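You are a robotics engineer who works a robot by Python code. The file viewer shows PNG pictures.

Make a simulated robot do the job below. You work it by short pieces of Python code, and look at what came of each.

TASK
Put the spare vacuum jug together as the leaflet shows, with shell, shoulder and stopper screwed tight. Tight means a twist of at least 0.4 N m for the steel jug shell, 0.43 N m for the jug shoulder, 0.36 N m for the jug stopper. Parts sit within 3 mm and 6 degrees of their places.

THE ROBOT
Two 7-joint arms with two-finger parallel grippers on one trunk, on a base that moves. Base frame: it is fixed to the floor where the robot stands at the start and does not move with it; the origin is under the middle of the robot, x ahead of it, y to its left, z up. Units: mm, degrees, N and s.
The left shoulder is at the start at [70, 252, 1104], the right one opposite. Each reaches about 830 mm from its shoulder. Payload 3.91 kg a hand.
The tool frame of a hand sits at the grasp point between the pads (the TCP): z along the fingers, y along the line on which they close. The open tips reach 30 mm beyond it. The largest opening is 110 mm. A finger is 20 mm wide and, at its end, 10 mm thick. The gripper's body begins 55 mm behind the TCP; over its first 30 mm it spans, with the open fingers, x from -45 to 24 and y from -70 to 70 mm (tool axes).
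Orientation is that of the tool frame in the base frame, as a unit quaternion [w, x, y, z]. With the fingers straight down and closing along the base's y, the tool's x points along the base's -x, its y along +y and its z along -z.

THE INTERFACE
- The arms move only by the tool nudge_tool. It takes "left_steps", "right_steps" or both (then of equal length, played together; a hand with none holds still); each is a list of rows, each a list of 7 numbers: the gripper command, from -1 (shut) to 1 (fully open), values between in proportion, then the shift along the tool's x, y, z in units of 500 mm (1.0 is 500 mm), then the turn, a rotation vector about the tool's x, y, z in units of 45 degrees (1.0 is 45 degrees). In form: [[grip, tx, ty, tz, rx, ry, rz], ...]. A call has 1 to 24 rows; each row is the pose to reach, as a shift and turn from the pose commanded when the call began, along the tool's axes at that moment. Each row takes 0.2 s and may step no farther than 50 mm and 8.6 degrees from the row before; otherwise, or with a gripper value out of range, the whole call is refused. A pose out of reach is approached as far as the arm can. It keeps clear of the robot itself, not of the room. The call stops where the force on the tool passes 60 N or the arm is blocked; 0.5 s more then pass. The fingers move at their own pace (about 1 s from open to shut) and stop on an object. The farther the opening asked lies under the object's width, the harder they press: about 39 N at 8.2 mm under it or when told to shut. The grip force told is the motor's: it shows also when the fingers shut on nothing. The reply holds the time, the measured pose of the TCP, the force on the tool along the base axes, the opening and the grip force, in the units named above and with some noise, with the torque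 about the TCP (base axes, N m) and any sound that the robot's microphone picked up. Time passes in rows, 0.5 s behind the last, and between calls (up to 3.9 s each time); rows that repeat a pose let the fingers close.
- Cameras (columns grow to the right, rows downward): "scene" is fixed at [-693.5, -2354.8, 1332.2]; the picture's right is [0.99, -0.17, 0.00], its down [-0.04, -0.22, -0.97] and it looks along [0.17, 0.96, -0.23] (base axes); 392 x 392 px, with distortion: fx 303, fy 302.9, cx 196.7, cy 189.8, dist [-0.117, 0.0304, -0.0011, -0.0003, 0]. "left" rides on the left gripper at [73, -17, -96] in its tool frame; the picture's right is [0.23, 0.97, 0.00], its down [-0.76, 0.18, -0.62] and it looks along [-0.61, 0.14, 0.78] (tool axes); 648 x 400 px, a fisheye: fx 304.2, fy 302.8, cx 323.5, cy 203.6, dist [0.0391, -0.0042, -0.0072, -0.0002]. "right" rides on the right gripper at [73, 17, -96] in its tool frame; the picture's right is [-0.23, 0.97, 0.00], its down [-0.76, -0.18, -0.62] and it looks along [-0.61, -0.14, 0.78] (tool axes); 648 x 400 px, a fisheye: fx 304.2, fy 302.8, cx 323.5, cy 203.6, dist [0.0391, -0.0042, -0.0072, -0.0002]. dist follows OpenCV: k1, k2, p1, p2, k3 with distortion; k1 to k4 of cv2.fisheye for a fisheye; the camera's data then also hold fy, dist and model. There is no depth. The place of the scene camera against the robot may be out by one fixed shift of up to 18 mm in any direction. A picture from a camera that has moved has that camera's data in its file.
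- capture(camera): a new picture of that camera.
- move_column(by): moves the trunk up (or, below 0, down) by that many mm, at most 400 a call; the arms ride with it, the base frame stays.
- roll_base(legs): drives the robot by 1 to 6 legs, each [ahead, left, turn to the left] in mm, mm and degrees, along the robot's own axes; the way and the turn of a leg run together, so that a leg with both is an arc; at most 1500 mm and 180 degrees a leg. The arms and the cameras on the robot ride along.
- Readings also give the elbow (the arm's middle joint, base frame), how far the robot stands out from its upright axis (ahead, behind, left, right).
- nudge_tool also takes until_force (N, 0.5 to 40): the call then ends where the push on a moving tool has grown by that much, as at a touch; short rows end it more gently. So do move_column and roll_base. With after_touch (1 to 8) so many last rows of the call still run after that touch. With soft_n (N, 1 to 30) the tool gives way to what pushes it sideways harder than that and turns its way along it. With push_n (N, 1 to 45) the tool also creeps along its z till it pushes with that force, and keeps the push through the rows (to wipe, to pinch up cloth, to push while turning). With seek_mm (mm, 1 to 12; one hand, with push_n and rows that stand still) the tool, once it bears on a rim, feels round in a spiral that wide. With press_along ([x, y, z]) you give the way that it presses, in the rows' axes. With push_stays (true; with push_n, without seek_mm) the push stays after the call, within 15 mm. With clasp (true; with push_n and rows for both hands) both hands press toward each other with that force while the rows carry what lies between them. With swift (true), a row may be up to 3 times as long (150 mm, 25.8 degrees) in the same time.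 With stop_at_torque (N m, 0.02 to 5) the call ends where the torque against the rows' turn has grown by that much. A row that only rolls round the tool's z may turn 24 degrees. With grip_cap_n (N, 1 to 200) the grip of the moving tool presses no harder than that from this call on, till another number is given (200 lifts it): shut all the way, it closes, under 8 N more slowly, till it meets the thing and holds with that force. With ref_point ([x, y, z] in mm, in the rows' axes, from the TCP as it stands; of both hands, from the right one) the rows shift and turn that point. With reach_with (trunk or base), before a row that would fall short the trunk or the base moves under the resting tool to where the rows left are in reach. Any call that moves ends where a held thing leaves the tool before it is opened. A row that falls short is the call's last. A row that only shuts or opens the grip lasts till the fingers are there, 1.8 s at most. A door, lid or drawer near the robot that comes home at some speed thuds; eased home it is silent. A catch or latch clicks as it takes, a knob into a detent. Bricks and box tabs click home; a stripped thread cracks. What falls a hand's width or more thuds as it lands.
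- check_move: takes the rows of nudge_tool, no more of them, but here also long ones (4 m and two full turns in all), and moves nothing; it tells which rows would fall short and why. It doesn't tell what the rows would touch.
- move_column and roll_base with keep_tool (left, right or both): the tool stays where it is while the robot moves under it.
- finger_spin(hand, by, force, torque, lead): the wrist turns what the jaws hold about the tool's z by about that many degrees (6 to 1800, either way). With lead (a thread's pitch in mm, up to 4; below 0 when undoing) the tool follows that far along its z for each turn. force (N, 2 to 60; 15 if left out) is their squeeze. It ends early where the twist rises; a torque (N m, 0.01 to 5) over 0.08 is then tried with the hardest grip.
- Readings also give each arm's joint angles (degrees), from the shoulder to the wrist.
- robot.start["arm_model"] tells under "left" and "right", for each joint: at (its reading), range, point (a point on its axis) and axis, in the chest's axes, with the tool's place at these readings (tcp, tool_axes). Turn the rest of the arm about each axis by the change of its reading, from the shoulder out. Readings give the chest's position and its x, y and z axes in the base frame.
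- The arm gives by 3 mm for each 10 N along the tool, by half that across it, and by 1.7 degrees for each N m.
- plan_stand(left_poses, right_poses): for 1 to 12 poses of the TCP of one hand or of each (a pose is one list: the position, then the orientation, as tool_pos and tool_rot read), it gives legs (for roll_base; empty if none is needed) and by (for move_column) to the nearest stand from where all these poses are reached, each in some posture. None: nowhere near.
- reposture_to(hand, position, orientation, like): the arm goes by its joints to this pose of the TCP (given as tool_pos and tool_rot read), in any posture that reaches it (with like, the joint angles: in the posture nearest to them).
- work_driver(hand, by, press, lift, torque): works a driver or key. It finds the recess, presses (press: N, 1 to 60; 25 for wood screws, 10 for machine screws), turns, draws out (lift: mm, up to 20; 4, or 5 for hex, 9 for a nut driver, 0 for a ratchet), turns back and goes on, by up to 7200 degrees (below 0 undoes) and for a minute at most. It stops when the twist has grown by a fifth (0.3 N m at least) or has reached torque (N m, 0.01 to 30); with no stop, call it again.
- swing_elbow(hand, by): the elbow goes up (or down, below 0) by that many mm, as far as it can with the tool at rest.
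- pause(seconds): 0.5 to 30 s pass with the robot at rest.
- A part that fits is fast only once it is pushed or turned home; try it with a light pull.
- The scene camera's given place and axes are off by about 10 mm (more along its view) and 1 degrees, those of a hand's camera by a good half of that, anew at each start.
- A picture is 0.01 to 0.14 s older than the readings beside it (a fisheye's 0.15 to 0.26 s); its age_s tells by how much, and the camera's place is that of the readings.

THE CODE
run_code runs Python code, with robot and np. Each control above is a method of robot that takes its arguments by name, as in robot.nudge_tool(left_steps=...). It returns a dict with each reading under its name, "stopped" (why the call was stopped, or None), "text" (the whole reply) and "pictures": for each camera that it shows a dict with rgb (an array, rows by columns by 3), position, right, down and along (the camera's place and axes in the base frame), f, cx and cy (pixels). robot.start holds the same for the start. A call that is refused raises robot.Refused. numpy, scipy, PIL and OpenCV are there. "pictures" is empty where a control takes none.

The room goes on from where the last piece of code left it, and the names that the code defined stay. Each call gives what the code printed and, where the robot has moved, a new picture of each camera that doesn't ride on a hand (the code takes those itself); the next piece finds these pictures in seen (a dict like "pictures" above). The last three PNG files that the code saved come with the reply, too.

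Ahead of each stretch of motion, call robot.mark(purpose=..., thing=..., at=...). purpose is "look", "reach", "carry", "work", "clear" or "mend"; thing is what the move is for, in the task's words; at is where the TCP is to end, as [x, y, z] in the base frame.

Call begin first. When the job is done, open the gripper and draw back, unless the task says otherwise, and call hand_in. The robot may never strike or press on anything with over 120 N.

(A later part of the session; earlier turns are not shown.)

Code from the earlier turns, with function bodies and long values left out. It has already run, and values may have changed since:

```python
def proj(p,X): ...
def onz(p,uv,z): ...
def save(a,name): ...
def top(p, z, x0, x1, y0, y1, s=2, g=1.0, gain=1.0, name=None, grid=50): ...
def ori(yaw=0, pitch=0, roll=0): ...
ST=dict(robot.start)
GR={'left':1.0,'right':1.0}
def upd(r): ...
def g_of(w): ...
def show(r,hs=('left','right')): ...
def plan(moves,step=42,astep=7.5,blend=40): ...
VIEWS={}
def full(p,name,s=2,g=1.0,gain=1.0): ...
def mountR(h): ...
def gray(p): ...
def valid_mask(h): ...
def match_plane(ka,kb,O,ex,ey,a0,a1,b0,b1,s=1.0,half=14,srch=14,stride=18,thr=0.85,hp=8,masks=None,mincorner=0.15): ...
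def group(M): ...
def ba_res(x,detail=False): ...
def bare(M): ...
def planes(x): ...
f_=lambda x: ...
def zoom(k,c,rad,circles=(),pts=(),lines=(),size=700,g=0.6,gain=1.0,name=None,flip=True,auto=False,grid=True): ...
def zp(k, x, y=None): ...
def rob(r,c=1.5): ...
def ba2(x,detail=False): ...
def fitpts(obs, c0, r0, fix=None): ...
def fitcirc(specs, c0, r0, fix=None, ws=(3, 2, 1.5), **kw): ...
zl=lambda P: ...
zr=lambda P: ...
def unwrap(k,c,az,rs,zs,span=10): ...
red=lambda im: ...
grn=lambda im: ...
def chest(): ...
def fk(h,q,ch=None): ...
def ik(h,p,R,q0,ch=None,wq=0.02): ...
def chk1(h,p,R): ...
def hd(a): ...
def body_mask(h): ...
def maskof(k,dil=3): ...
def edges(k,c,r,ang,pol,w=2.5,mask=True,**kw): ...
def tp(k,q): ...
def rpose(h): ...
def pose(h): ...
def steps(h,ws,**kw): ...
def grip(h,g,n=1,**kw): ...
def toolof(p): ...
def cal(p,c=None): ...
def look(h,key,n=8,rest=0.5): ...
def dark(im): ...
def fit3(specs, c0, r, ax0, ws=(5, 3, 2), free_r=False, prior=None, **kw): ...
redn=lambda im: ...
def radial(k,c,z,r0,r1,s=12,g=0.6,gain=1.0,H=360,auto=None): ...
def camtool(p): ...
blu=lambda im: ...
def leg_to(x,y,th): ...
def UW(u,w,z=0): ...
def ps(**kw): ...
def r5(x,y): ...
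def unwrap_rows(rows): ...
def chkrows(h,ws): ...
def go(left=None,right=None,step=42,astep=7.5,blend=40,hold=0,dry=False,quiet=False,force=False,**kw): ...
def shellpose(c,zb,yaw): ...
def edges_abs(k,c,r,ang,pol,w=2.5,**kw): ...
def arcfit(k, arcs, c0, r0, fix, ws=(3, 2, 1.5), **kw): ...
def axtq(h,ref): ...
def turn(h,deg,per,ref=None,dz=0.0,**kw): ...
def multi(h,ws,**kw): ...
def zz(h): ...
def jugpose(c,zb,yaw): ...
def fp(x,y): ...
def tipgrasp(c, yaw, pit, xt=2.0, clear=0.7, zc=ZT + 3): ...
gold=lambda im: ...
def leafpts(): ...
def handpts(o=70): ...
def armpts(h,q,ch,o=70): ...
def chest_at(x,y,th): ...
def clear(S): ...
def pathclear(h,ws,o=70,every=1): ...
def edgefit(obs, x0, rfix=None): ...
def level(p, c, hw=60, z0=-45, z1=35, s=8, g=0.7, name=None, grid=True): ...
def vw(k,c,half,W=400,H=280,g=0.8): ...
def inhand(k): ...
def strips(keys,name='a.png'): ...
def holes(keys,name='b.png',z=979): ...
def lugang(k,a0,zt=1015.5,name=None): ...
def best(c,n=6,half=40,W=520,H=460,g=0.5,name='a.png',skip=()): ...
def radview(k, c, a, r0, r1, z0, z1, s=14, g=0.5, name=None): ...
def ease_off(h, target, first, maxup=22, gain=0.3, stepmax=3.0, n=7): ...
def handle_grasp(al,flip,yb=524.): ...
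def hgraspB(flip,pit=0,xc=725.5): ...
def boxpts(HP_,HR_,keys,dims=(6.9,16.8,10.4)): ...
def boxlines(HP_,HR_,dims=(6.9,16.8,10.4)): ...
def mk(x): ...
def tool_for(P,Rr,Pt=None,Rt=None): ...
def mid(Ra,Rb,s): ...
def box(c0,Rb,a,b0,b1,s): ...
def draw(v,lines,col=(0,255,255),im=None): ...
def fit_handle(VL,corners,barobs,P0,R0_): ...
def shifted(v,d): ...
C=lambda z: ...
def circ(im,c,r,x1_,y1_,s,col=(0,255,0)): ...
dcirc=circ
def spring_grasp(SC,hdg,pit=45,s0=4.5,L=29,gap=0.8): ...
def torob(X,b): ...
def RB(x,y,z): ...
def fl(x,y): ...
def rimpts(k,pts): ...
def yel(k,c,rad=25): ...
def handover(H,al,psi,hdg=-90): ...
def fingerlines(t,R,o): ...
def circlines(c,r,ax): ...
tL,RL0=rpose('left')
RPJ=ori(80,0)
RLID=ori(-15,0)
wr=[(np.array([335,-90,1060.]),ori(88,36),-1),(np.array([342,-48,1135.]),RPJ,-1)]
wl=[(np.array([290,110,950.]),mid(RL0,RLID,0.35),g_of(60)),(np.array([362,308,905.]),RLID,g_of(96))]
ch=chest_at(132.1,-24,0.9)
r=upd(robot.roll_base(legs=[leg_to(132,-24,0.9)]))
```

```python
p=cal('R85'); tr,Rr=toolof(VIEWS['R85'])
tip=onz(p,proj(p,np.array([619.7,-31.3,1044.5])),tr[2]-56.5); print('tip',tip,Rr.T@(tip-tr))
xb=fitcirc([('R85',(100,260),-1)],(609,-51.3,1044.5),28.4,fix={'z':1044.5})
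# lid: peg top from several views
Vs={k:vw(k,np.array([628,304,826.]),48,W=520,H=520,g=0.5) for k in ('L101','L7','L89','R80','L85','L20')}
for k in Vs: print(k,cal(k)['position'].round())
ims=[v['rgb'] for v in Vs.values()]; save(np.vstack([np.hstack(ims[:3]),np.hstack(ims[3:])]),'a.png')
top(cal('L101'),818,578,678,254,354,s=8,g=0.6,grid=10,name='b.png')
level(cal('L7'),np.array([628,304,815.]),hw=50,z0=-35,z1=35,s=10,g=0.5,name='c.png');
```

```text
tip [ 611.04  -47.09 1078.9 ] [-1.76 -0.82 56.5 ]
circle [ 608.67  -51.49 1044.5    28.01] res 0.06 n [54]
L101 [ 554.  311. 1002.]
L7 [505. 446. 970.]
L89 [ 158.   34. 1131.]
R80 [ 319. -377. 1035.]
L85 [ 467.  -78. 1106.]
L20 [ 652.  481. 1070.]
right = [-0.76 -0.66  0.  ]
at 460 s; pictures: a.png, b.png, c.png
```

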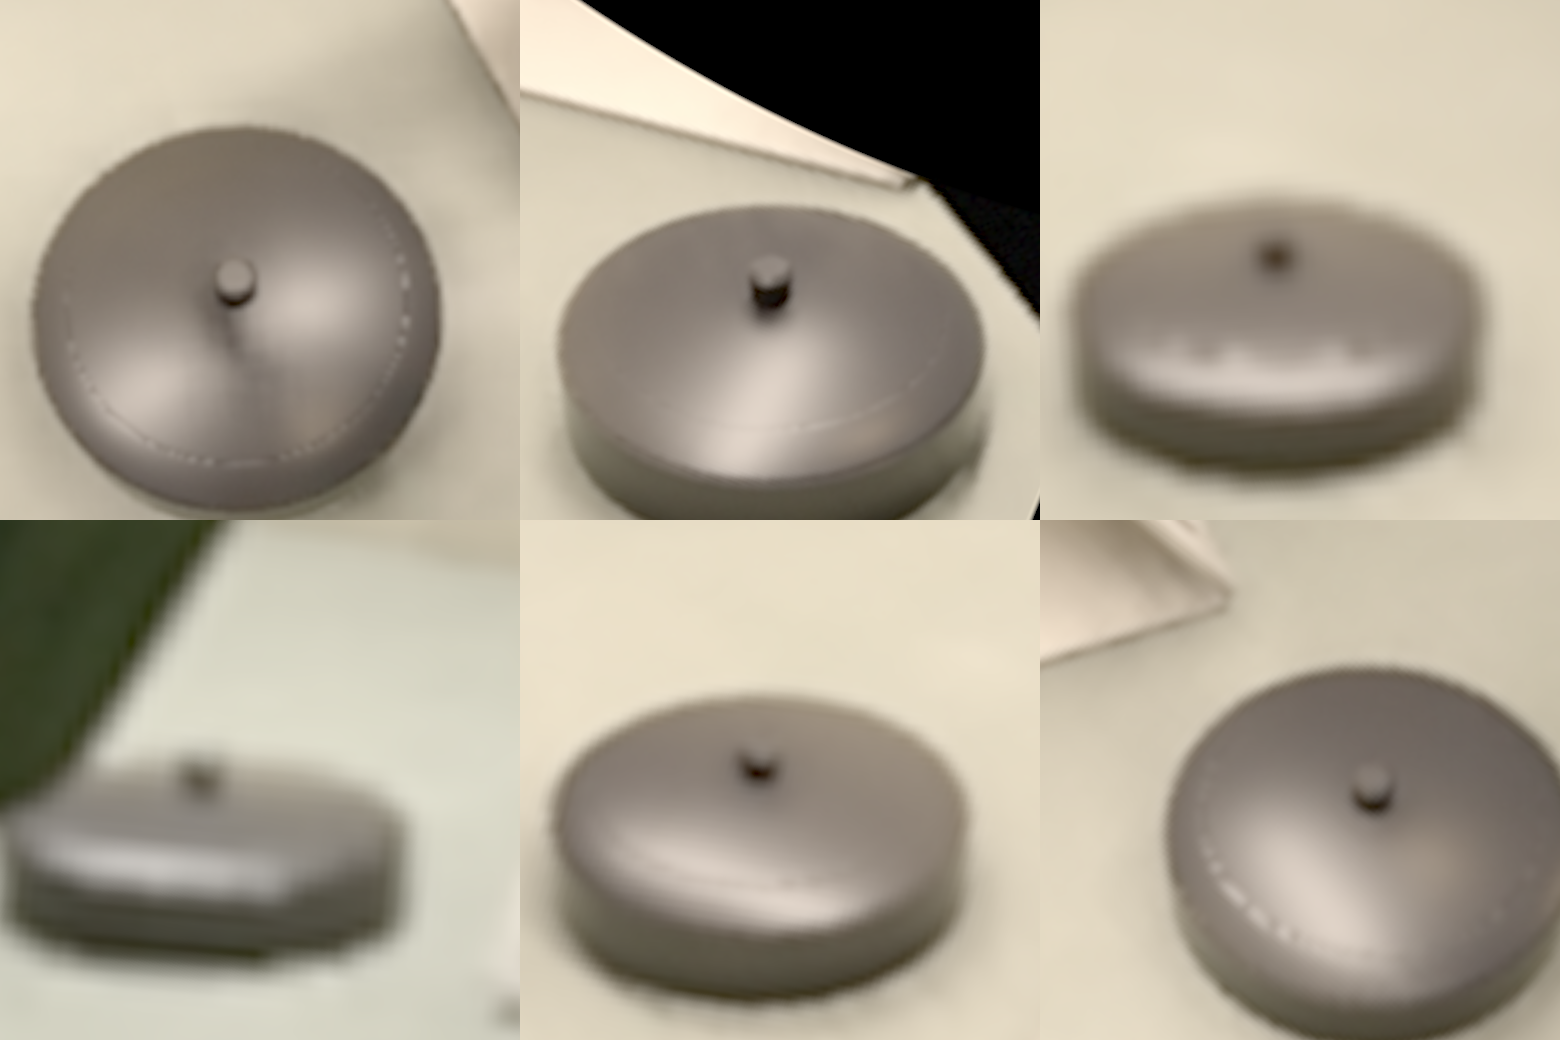

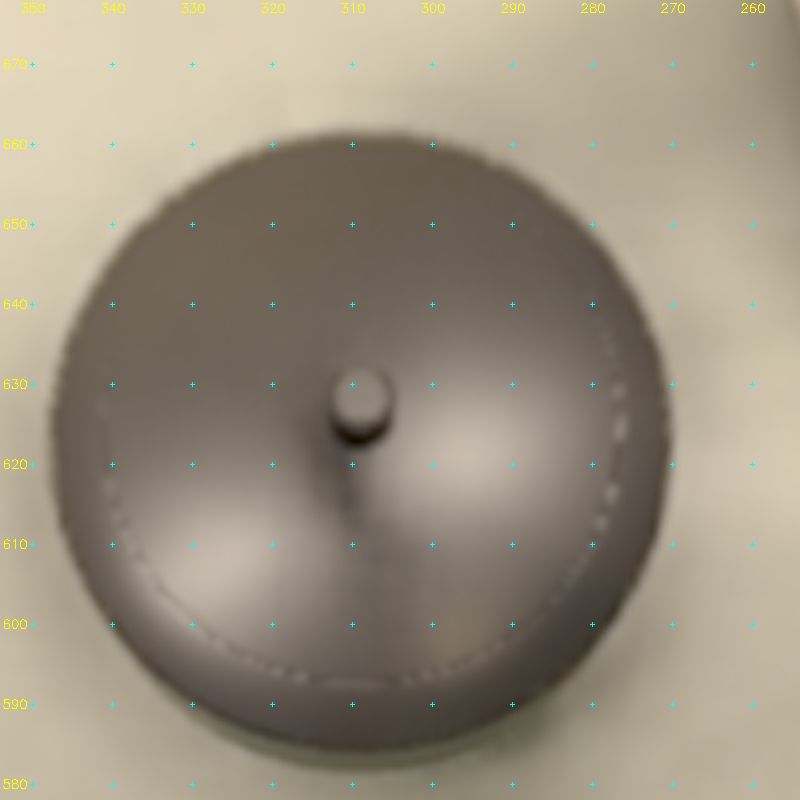

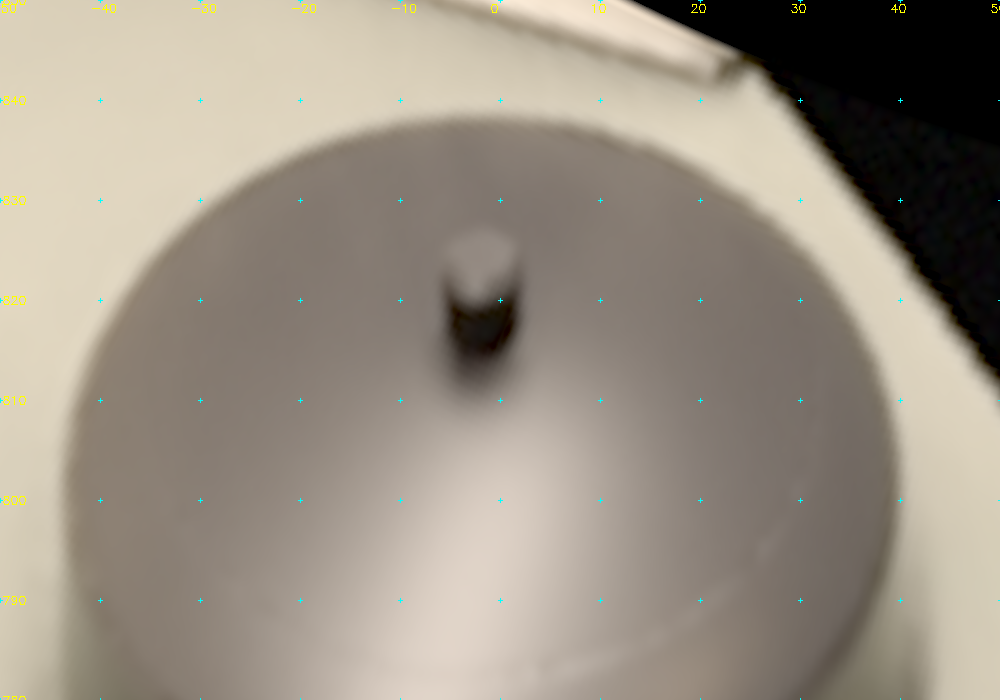

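```python
tr,Rr=rpose('right')
robot.mark(purpose='carry',thing='yellow plunger (left hand reaches for the lid)',at=[608.4,-52.4,1108])
r=go(right=[(np.array([608.4,-52.4,1108.]),RPJ,-1)],left=[(np.array([623.5,309,865.]),RLID,g_of(94)),(np.array([623.3,309,833.]),RLID,g_of(90))],step=20,blend=15,hold=1)
look('right','R86'); look('left','L102',rest=0); p=cal('R86'); tr,Rr=toolof(VIEWS['R86']); print(tr,toolof(VIEWS['L102'])[0])
xb=fitcirc([('R86',(100,260),-1)],(609,-51.3,1044.5),28.1,fix={'z':1044.5})
a=top(p,1047,584,634,-76,-26,s=14,g=0.9,grid=10); b=top(p,tr[2]-56.5,584,634,-76,-26,s=14,g=0.9,grid=10); save(np.hstack([a,b]),'a.png')
top(cal('L102'),818,573,673,259,359,s=8,g=0.6,grid=10,name='b.png');
```

```text
t 461.6 stopped: None
  left [623.0, 308.5, 832.1] z [-0.002, 0.002, -1.0] yaw -14.9 F [0.1, 0.4, -0.4] T [0.0, 0.01, -0.02] open 90.5 gf 0.1 
     q [132.8, 54.0, -124.9, 104.1, 92.6, -65.5, 30.7] elb [405.3, 492.3, 1149.8]
  right [608.3, -52.6, 1107.9] z [-0.001, 0.002, -1.0] yaw 79.9 F [0.4, 0.4, 0.2] T [0.0, 0.01, 0.0] open 20.2 gf 22.7 
     q [139.0, 17.2, -84.4, 90.6, 110.0, -100.8, -2.4] elb [516.9, -338.1, 1226.7]
  >> left joints allow a turn about the tool's z of: [200.0, -140.0]
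  >> right joints allow a turn about the tool's z of: [190.0, -170.0]
  >> stops so far: 2
[ 608.3  -52.6 1107.9] [622.9 308.5 832.2]
circle [ 608.26  -51.9  1044.5    27.89] res 0.06 n [54]
at 462 s; pictures: scene, a.png, b.png
```

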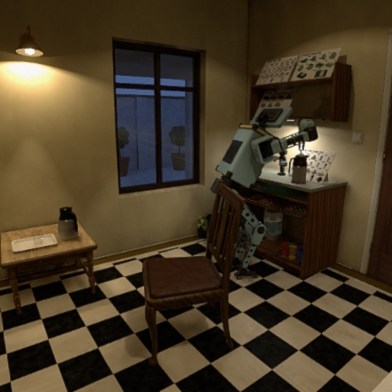

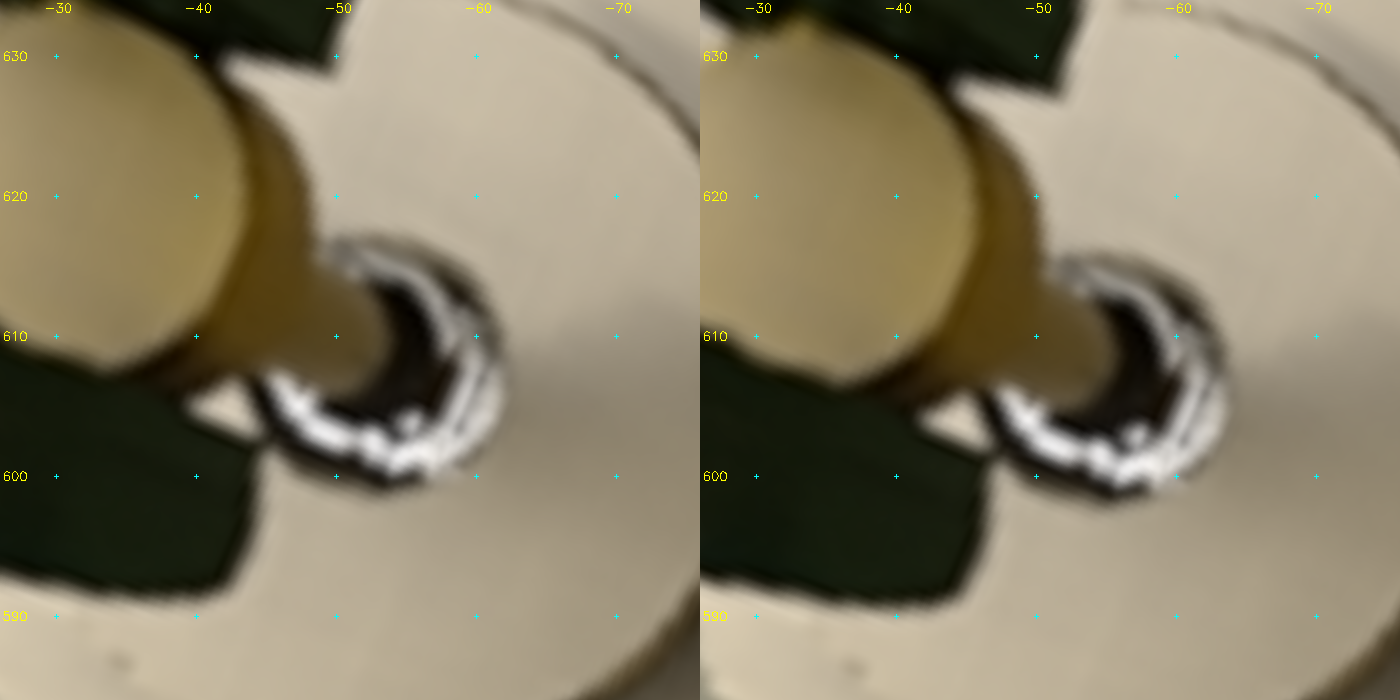

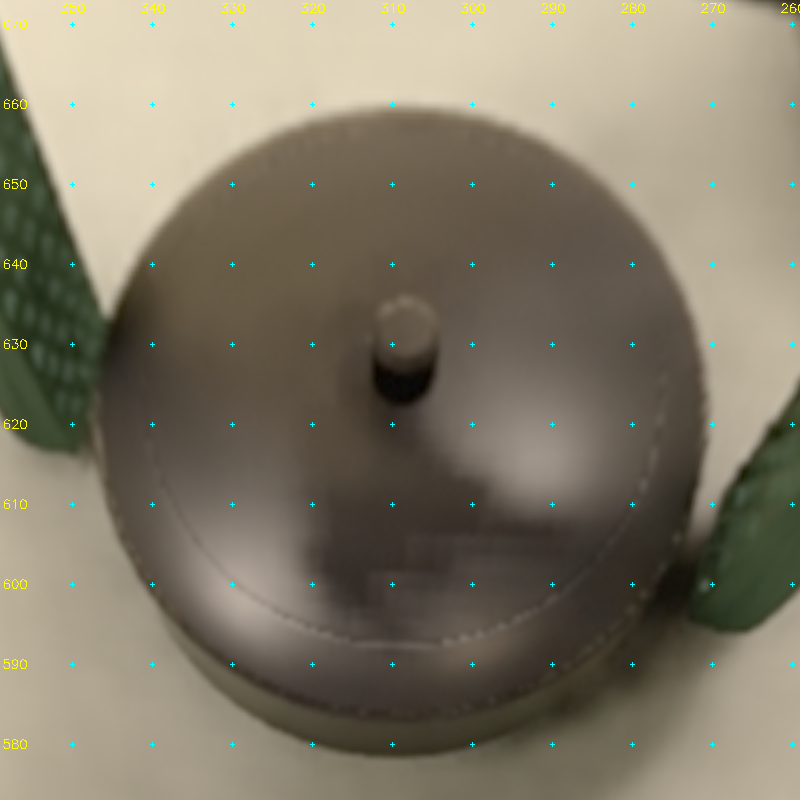

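```python
t,R=rpose('right'); q=t+np.array([-0.4,-0.4,0])
robot.mark(purpose='carry',thing='yellow plunger',at=[607.9,-53,1076])
r=steps('right',[(q+np.array([0,0,-d]),R) for d in (4,9,14,19,24,28,31,33,35)],until_force=3)
look('right','R87'); p=cal('R87'); tr,Rr=toolof(VIEWS['R87']); print(tr,ST['right_ft_force'])
full(p,'a.png',g=0.7)
top(p,tr[2]-22.5,574,644,-86,-16,s=11,g=0.9,grid=10,name='b.png');
```

```text
t 464.2 stopped: stopped in row 8 (right hand): the force on the tool changed by as much as was asked; the commanded pose now lies on the row's line, as far along as the tool got
  right [608.1, -53.5, 1079.8] z [-0.003, 0.003, -1.0] yaw 79.8 F [0.4, 0.2, 0.3] T [-0.01, -0.02, 0.0] open 20.2 gf 22.7 
     q [136.3, 18.0, -85.4, 93.4, 107.6, -98.7, -1.3] elb [522.9, -342.5, 1214.5]
  >> right joints allow a turn about the tool's z of: [190.0, -170.0]
  >> stops so far: 2
  >> stopped in row 8 (right hand): the force on the tool changed by as much as was asked; the commanded pose now lies on the row's line, as far along as the tool got
[ 607.3  -53.  1079.8] [-0.5, -0.2, -0.7]
at 465 s; pictures: scene, a.png, b.png
```

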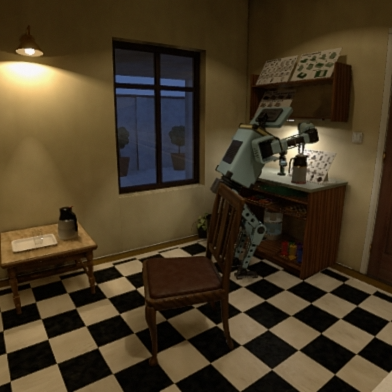

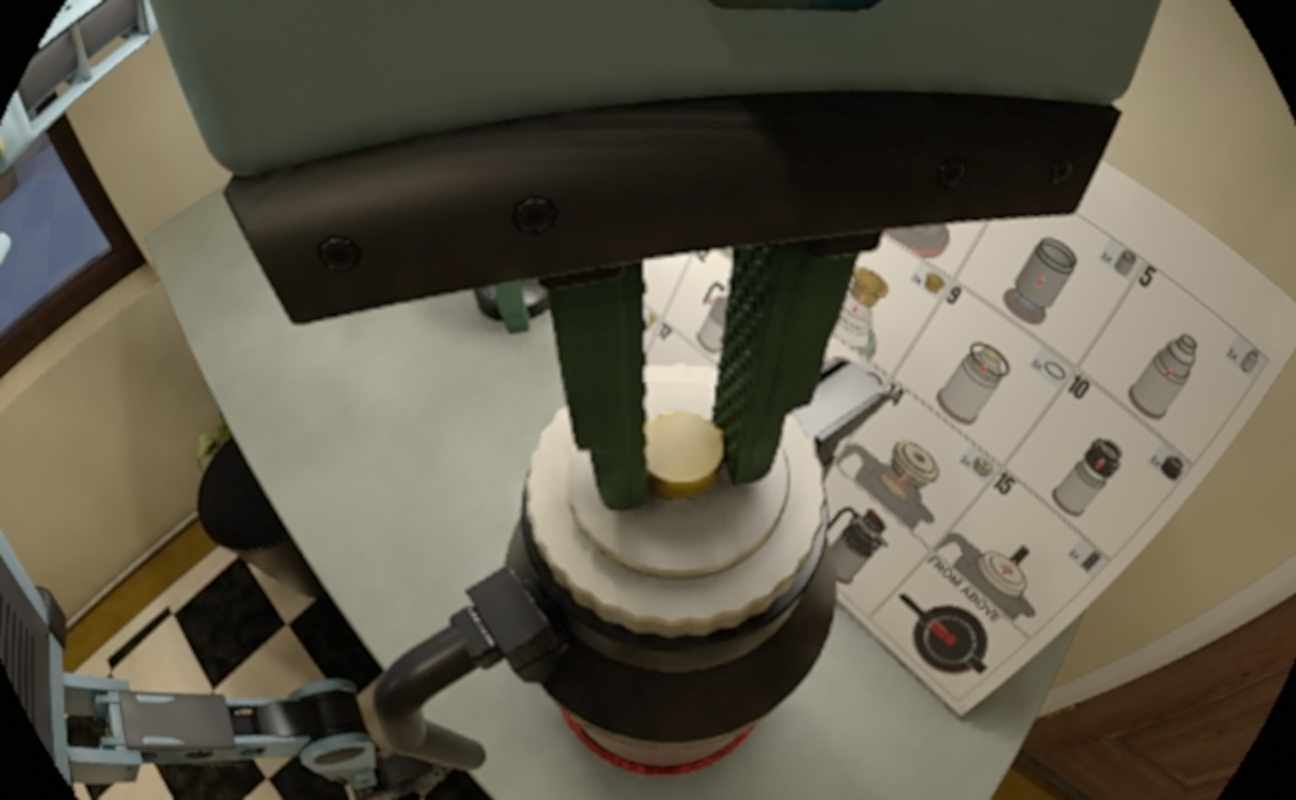

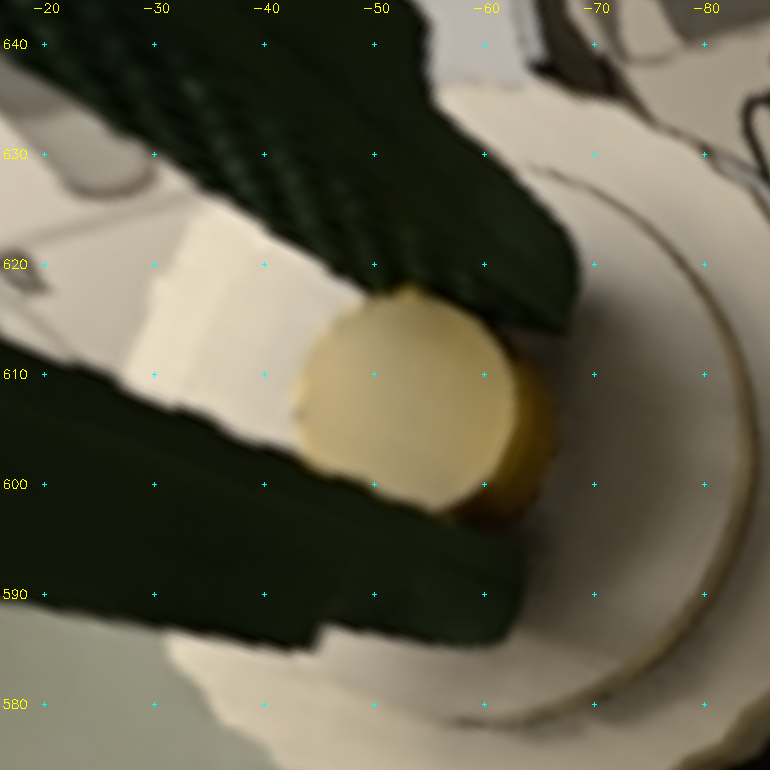

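```python
robot.mark(purpose='work',thing='yellow plunger',at=[607.5,-53,1078])
rows=[[-1,0,0,d/500,0,0,0] for d in (1.5,3,4.5,4.5,4.5)]
r=upd(robot.nudge_tool(right_steps=rows)); show(r,('right',)); print(r.get('right_mean force'))
look('right','R88',rest=0); p=cal('R88'); tr,Rr=toolof(VIEWS['R88'])
for k in ('R86','R87','R88'):
    x=fitcirc([(k,(110,250),-1)],(608.5,-51,1042.5),28.3,fix={'r':28.35}); print(k,toolof(VIEWS[k])[0],toolof(VIEWS[k])[0][2]-x[2])
top(p,tr[2]-22.5,574,644,-86,-16,s=11,g=0.9,grid=10,name='b.png');
```

```text
t 465.8 stopped: None
  right [607.0, -52.9, 1079.6] z [0.002, 0.004, -1.0] yaw 79.9 F [0.2, -1.2, 8.5] T [-0.02, -0.01, -0.02] open 20.2 gf 23.2 
     q [136.2, 18.3, -85.3, 93.7, 107.4, -98.6, -1.2] elb [521.0, -342.5, 1214.6]
  >> right joints allow a turn about the tool's z of: [190.0, -170.0]
  >> stops so far: 2
[0.68, -0.07, 8.31]
circle [ 608.81  -50.89 1042.32   28.35] res 0.06 n [47]
R86 [ 608.3  -52.6 1107.9] 65.57762072372907
circle [ 608.23  -50.15 1042.75   28.35] res 0.06 n [39]
R87 [ 607.3  -53.  1079.8] 37.04679744933878
circle [ 608.21  -49.93 1042.72   28.35] res 0.04 n [36]
R88 [ 607.   -52.9 1079.6] 36.876602114456546
at 466 s; pictures: scene, b.png
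```

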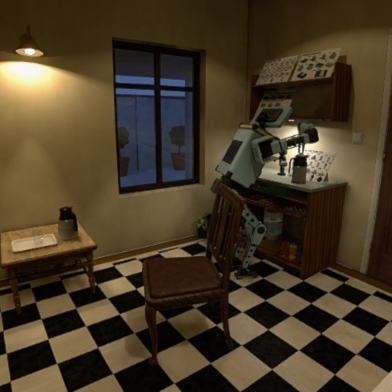

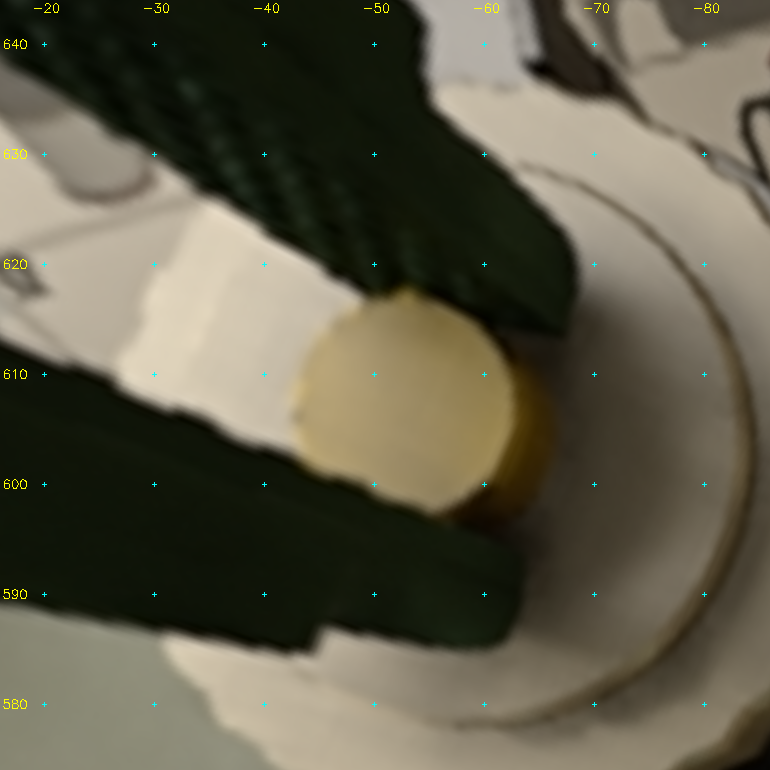

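```python
t,R=rpose('right'); d=R.T@np.array([0.3,1.4,4.6])/500; d0=R.T@np.array([0,0,4.0])/500
rows=[[-1,*map(float,d0),0,0,0],[-1,*map(float,d),0,0,0],[-1,*map(float,d),0,0,0],[g_of(27),*map(float,d),0,0,0],[g_of(36),*map(float,d),0,0,0]]
r=upd(robot.nudge_tool(right_steps=rows)); GR['right']=g_of(36); show(r,('right',))
look('right','R89'); p=cal('R89'); tr,Rr=toolof(VIEWS['R89']); print(tr)
xb=fitcirc([('R89',(110,250),-1)],(608,-51,1044.8),28,fix={'z':1044.8})
a=top(p,1056.6,574,644,-86,-16,s=11,g=0.9,grid=10); dcirc(a,xb,10.5,644,-16,11); save(a,'b.png')
```

```text
t 467.3 stopped: None
  right [608.9, -51.0, 1079.8] z [-0.003, 0.003, -1.0] yaw 79.9 F [0.6, 0.1, 0.7] T [0.0, -0.01, -0.03] open 36.0 gf 0.1 
     q [136.1, 17.9, -85.2, 93.3, 107.5, -98.8, -1.2] elb [521.5, -343.7, 1213.0]
  >> right joints allow a turn about the tool's z of: [190.0, -170.0]
  >> stops so far: 2
[ 608.9  -51.  1079.8]
circle [ 609.21  -50.39 1044.8    28.23] res 0.05 n [37]
at 468 s; pictures: scene, b.png
```

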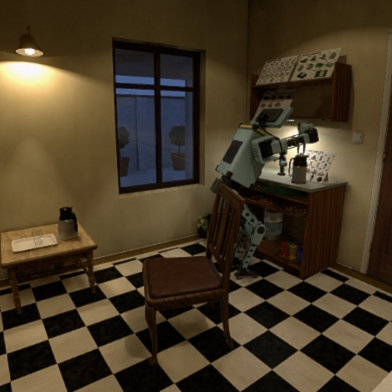

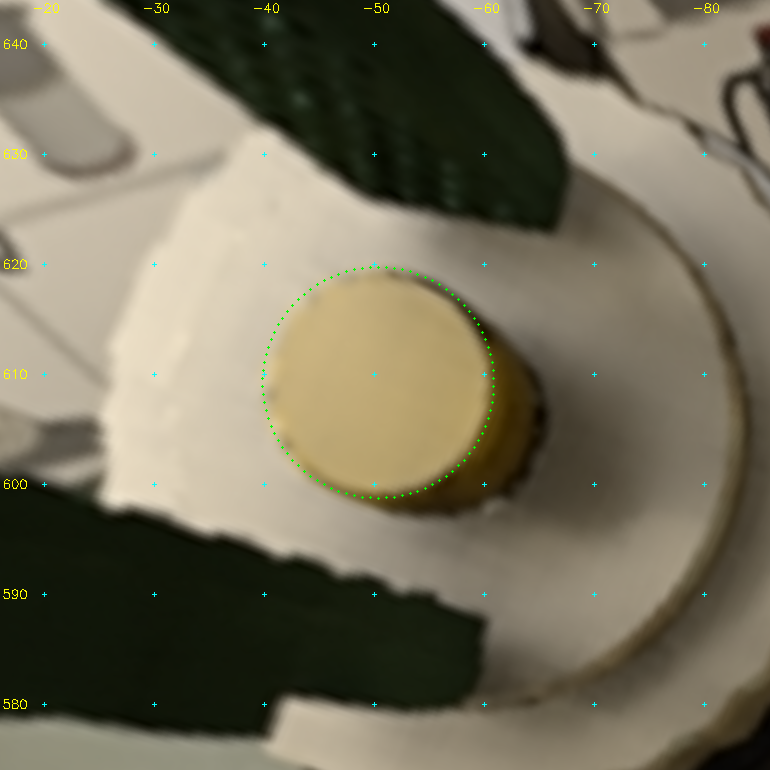

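```python
robot.mark(purpose='reach',thing='black lid',at=[624.7,308.6,832.5])
t,R=rpose('left'); d=R.T@np.array([1.8,0.1,0.3])/500
rows=[[g_of(86),*map(float,d),0,0,0]]+[[-1,*map(float,d),0,0,0]]*4
r=upd(robot.nudge_tool(left_steps=rows,grip_cap_n=200)); GR['left']=-1; show(r,('left',))
look('left','L103',rest=0); t,R=toolof(VIEWS['L103'])
x=fitcirc([('L103',(-80,80),1)],(624.7,308.6,813.6),39.6,fix={'z':813.6}); print(R.T@(x[:3]-t))
x2=fitcirc([('L103',(140,220),1)],(624.7,308.6,799.3),39.6,fix={'z':799.3,'r':39.6}); print(R.T@(x2[:3]-t))
a=top(cal('L103'),813.6,573,673,259,359,s=8,g=0.6,grid=10); dcirc(a,x,x[3],673,359,8); b=top(cal('L103'),827,573,673,259,359,s=8,g=0.6,grid=10); dcirc(b,x,3.7,673,359,8); save(np.hstack([a,b]),'b.png')
```

```text
t 469.1 stopped: None
  left [625.2, 309.2, 832.1] z [-0.002, 0.002, -1.0] yaw -14.9 F [0.5, 0.8, 0.5] T [-0.02, -0.03, 0.03] open 79.0 gf 38.5 
     q [132.6, 53.8, -124.7, 103.6, 92.8, -65.5, 30.4] elb [409.8, 487.4, 1148.6]
  >> left joints allow a turn about the tool's z of: [200.0, -140.0]
  >> stops so far: 2
circle [625.56 309.59 813.6   39.61] res 0.07 n [47]
[-0.28  0.44 18.5 ]
circle [624.19 309.64 799.3   39.6 ] res 0.04 n [25]
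[ 1.04  0.11 32.8 ]
at 469 s; pictures: scene, b.png
```

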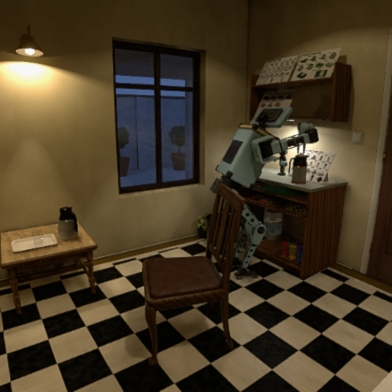

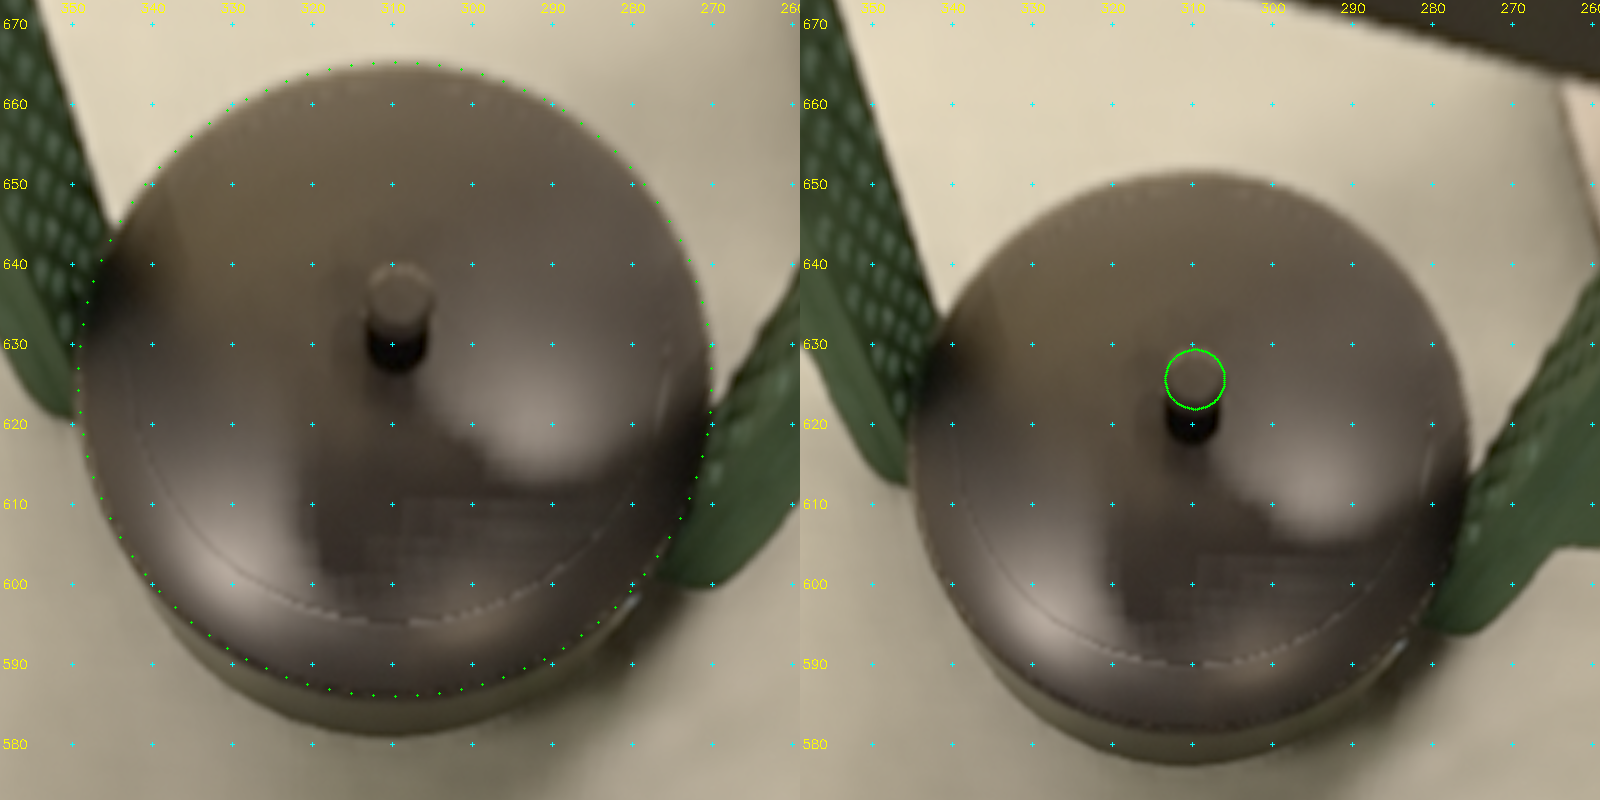

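```python
robot.mark(purpose='carry',thing='black lid',at=[608.5,-51,1098])
t,R=rpose('right'); RLJ=ori(10,0)
wr=[(t+np.array([0,0,28.]),RPJ,g_of(50)),(np.array([635,-150,1100.]),ori(98,25),g_of(88)),(np.array([647,-195,1052.]),ori(112,52),g_of(88))]
wl=[(np.array([620,312,900.]),RLID,-1),(np.array([595,250,1060.]),ori(-8,0),-1),(np.array([603,100,1104.]),ori(3,0),-1),(np.array([608.5,-51,1098.]),RLJ,-1)]
out,N=plan({'left':wl,'right':wr},32,7.5,30)
print([(o[0].round().tolist()) for o in out['right'][:6]], min(np.linalg.norm(a[0]-b[0]) for a,b in zip(out['left'],out['right'])))
pathclear('left',wl,o=80,every=3)
r=go(left=wl,right=wr,step=32,blend=30)
look('left','L104'); look('right','R90',rest=0)
full(cal('L104'),'a.png',g=0.7)
level(cal('R90'),np.array([609,-50.5,1055]),hw=60,z0=-35,z1=45,s=11,g=0.55,name='c.png');
```

```text
[[609.0, -51.0, 1088.0], [610.0, -56.0, 1103.0], [612.0, -64.0, 1105.0], [615.0, -74.0, 1106.0], [618.0, -86.0, 1105.0], [621.0, -99.0, 1104.0]] 155.99439092480216
[624. 310. 852.] [ 61. 240.  23. 227.] [ 135.   55. -124.  105.   94.  -68.   30.] 0.0
[609. 286. 968.] [112. 263. 139. 205.] [ 147.   56. -119.  110.  103.  -81.   36.] 0.0
[ 597.  225. 1066.] [161. 297. 237. 192.] [ 156.   48. -113.  109.  115.  -88.   48.] 0.0
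[ 602.  110. 1099.] [197. 334. 270. 118.] [ 157.   30. -109.  101.  122.  -86.   65.] 0.0
[ 607.   -9. 1100.] [220. 372. 271.  70.] [ 155.   11. -107.   88.  126.  -84.   76.] 0.0
[ 608.  -51. 1098.] [227. 385. 269.  68.] [ 154.    4. -106.   81.  127.  -84.   79.] 0.0
t 473.4 stopped: None
  left [607.5, -50.4, 1099.1] z [0.002, -0.004, -1.0] yaw 9.9 F [-0.1, 0.3, -1.0] T [-0.03, 0.0, -0.01] open 79.0 gf 39.0 
     q [150.0, 5.1, -100.1, 81.5, 121.6, -88.2, 81.7] elb [488.4, 234.0, 1285.4]
  right [646.6, -195.5, 1051.1] z [-0.298, 0.73, -0.616] yaw 112.1 F [-0.3, -0.2, 0.5] T [0.0, -0.05, -0.02] open 87.2 gf 0.0 
     q [108.0, 47.5, -64.1, 88.7, 130.8, -87.8, -65.5] elb [458.3, -500.3, 1082.8]
  >> left joints allow a turn about the tool's z of: [260.0, -100.0]
  >> right joints allow a turn about the tool's z of: [260.0, -110.0]
  >> stops so far: 2
right = [ 0.98  0.22 -0.  ]
at 474 s; pictures: scene, a.png, c.png
```

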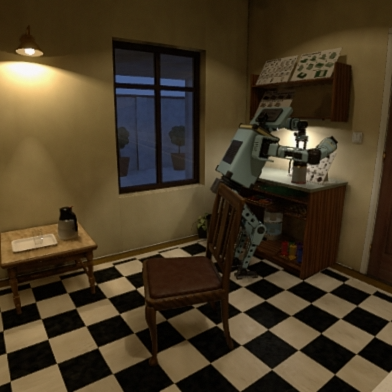

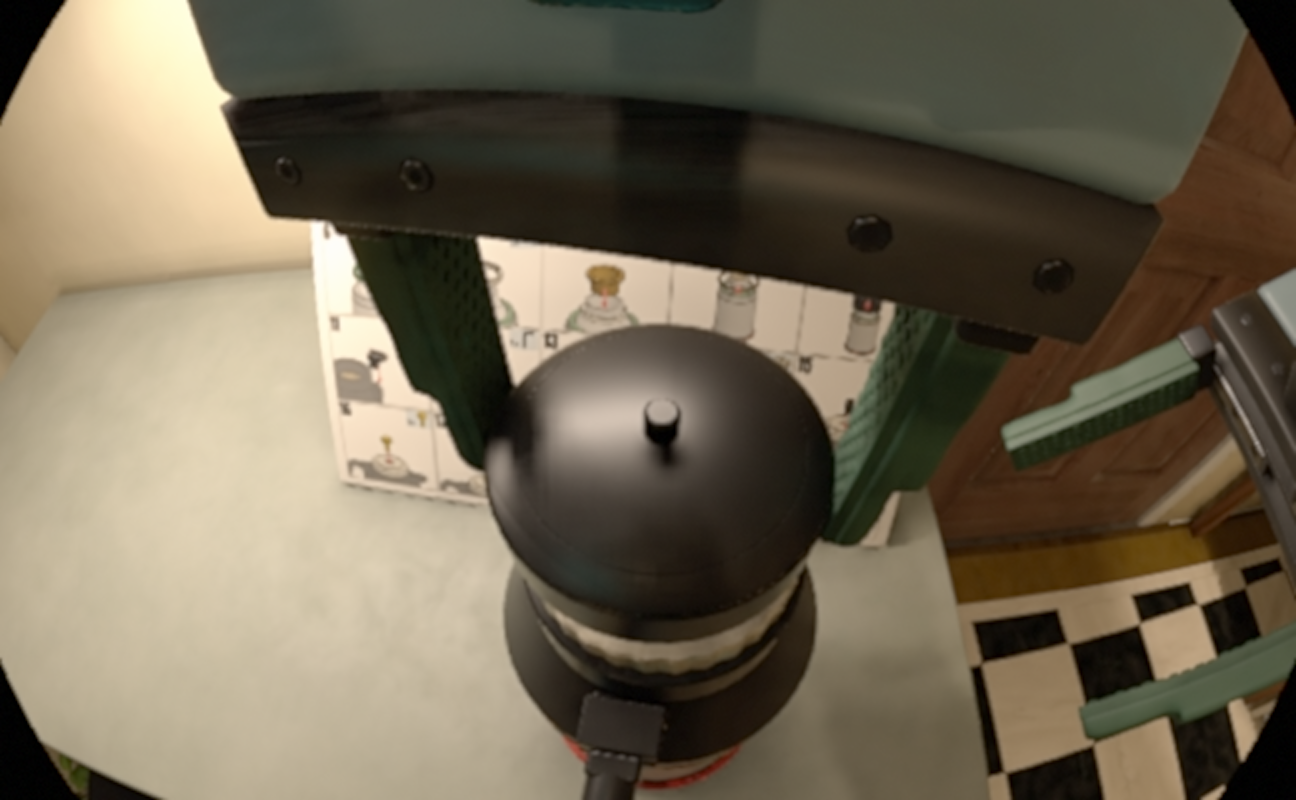

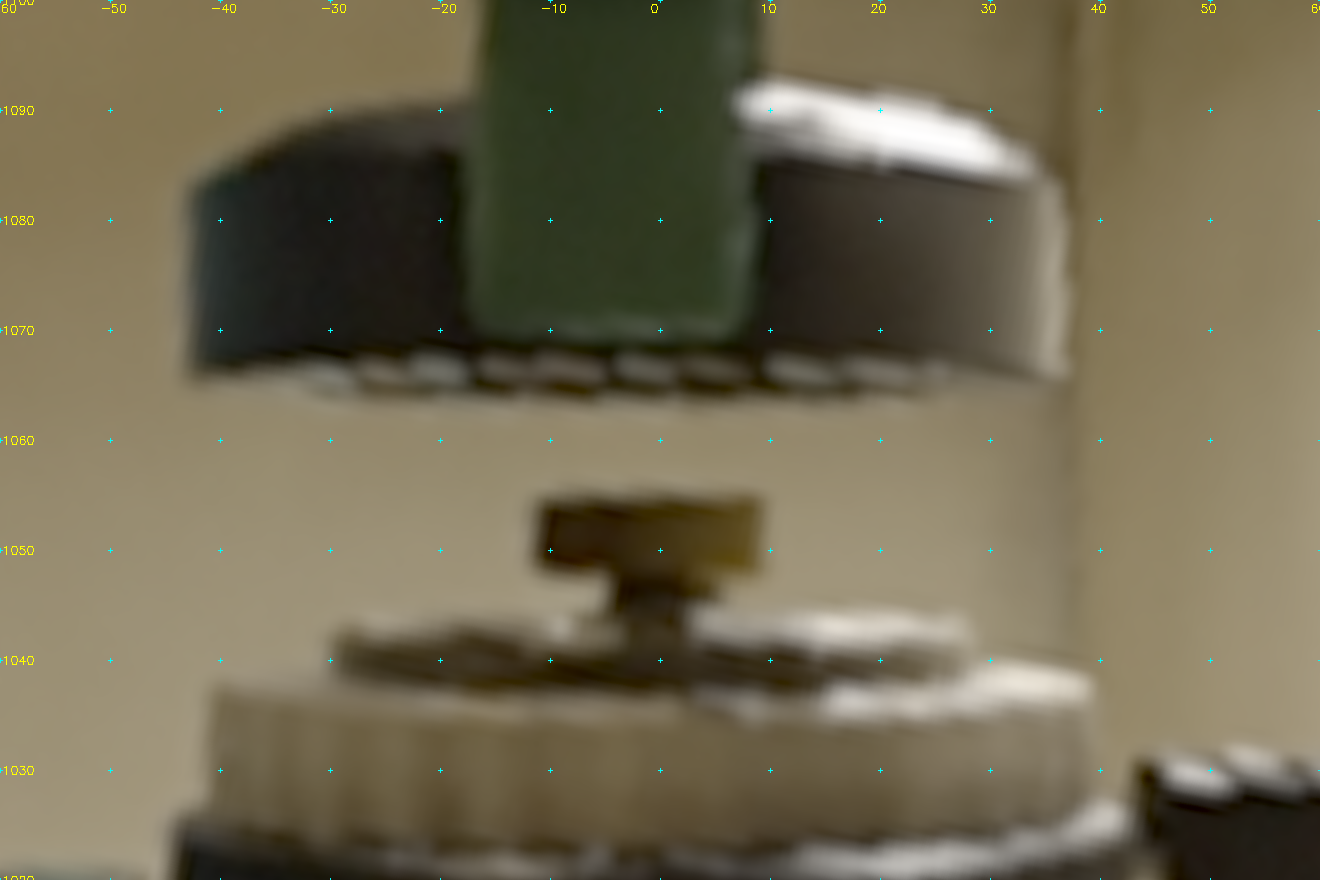

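```python
p=cal('L104'); t,R=toolof(VIEWS['L104']); print(t)
xl=fitcirc([('L104',(-80,80),-1)],t+R@np.array([0,0.3,18.5]),39.6,fix={'z':t[2]-18.5}) if False else None
xl=fitcirc([('L104',(-80,80),1)],t+R@np.array([0,0.3,18.5]),39.6,fix={'z':t[2]-18.5})
xd=fitcirc([('L104',(135,225),-1)],(609,-50.5,1027),39.6,fix={'z':1027.0,'r':39.6},ws=(2.5,2))
ims=[]
for z,r_ in ((1027,39.6),(1001,43.3),(968,61.5)):
    a=top(p,z,530,640,-125,25,s=4.5,g=0.45,grid=10); dcirc(a,(609.5,-50.5),r_,640,25,4.5); ims.append(a)
xs=fitcirc([('L104',(100,165),1),('L104',(195,260),1)],(609,-50.5,968),61.5,fix={'z':968},ws=(3,2))
save(np.vstack([np.hstack(ims[:2]),np.hstack([ims[2],ims[2]*0])]),'a.png')
```

```text
[ 607.4  -50.3 1098.9]
circle [ 607.75  -49.94 1080.4    39.64] res 0.07 n [47]
circle [ 609.44  -51.55 1027.     39.6 ] res 0.24 n [27]
circle [609.89 -51.29 968.    60.9 ] res 0.07 n [20, 22]
at 474 s; pictures: a.png
```

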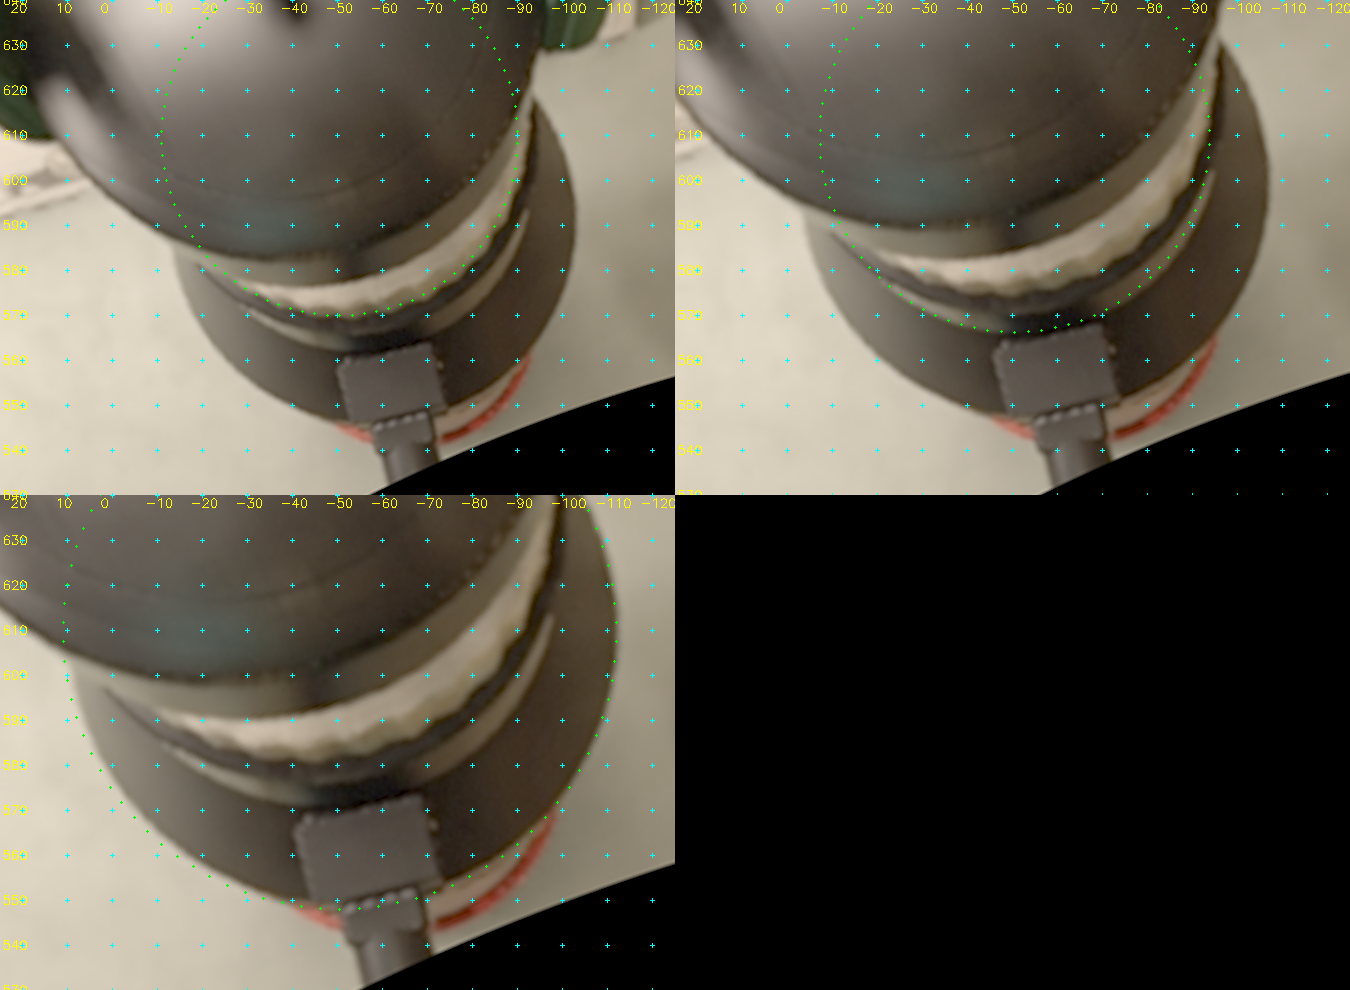

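```python
t,R=rpose('left'); q=t+np.array([2.3,-1.2,0])
robot.mark(purpose='carry',thing='black lid',at=[609.7,-51.5,1071])
r=steps('left',[(q+np.array([0,0,-d]),RLJ) for d in (3,8,13,18,21,24,26,28,30,32)],until_force=4)
look('right','R91'); look('left','L105',rest=0); print(ST['left_tool_pos'],ST['left_ft_force'],ST['left_wrist_torque'])
level(cal('R91'),np.array([609,-50.5,1055]),hw=60,z0=-35,z1=45,s=11,g=0.55,name='c.png');
```

```text
t 476.2 stopped: stopped in row 9 (left hand): the force on the tool changed by as much as was asked; the commanded pose now lies on the row's line, as far along as the tool got
  left [609.9, -51.3, 1072.9] z [0.002, 0.004, -1.0] yaw 10.3 F [1.5, 1.1, -2.6] T [0.1, 0.05, -0.01] open 79.0 gf 38.8 
     q [147.6, 5.0, -101.2, 83.0, 119.5, -86.1, 83.2] elb [495.0, 232.0, 1269.8]
  >> left joints allow a turn about the tool's z of: [260.0, -100.0]
  >> heard: snap
  >> stops so far: 2
  >> stopped in row 9 (left hand): the force on the tool changed by as much as was asked; the commanded pose now lies on the row's line, as far along as the tool got
[609.6, -51.6, 1073.0] [1.8, 2.5, -2.3] [0.14, 0.04, -0.02]
right = [ 0.97  0.22 -0.  ]
at 477 s; pictures: scene, c.png
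```

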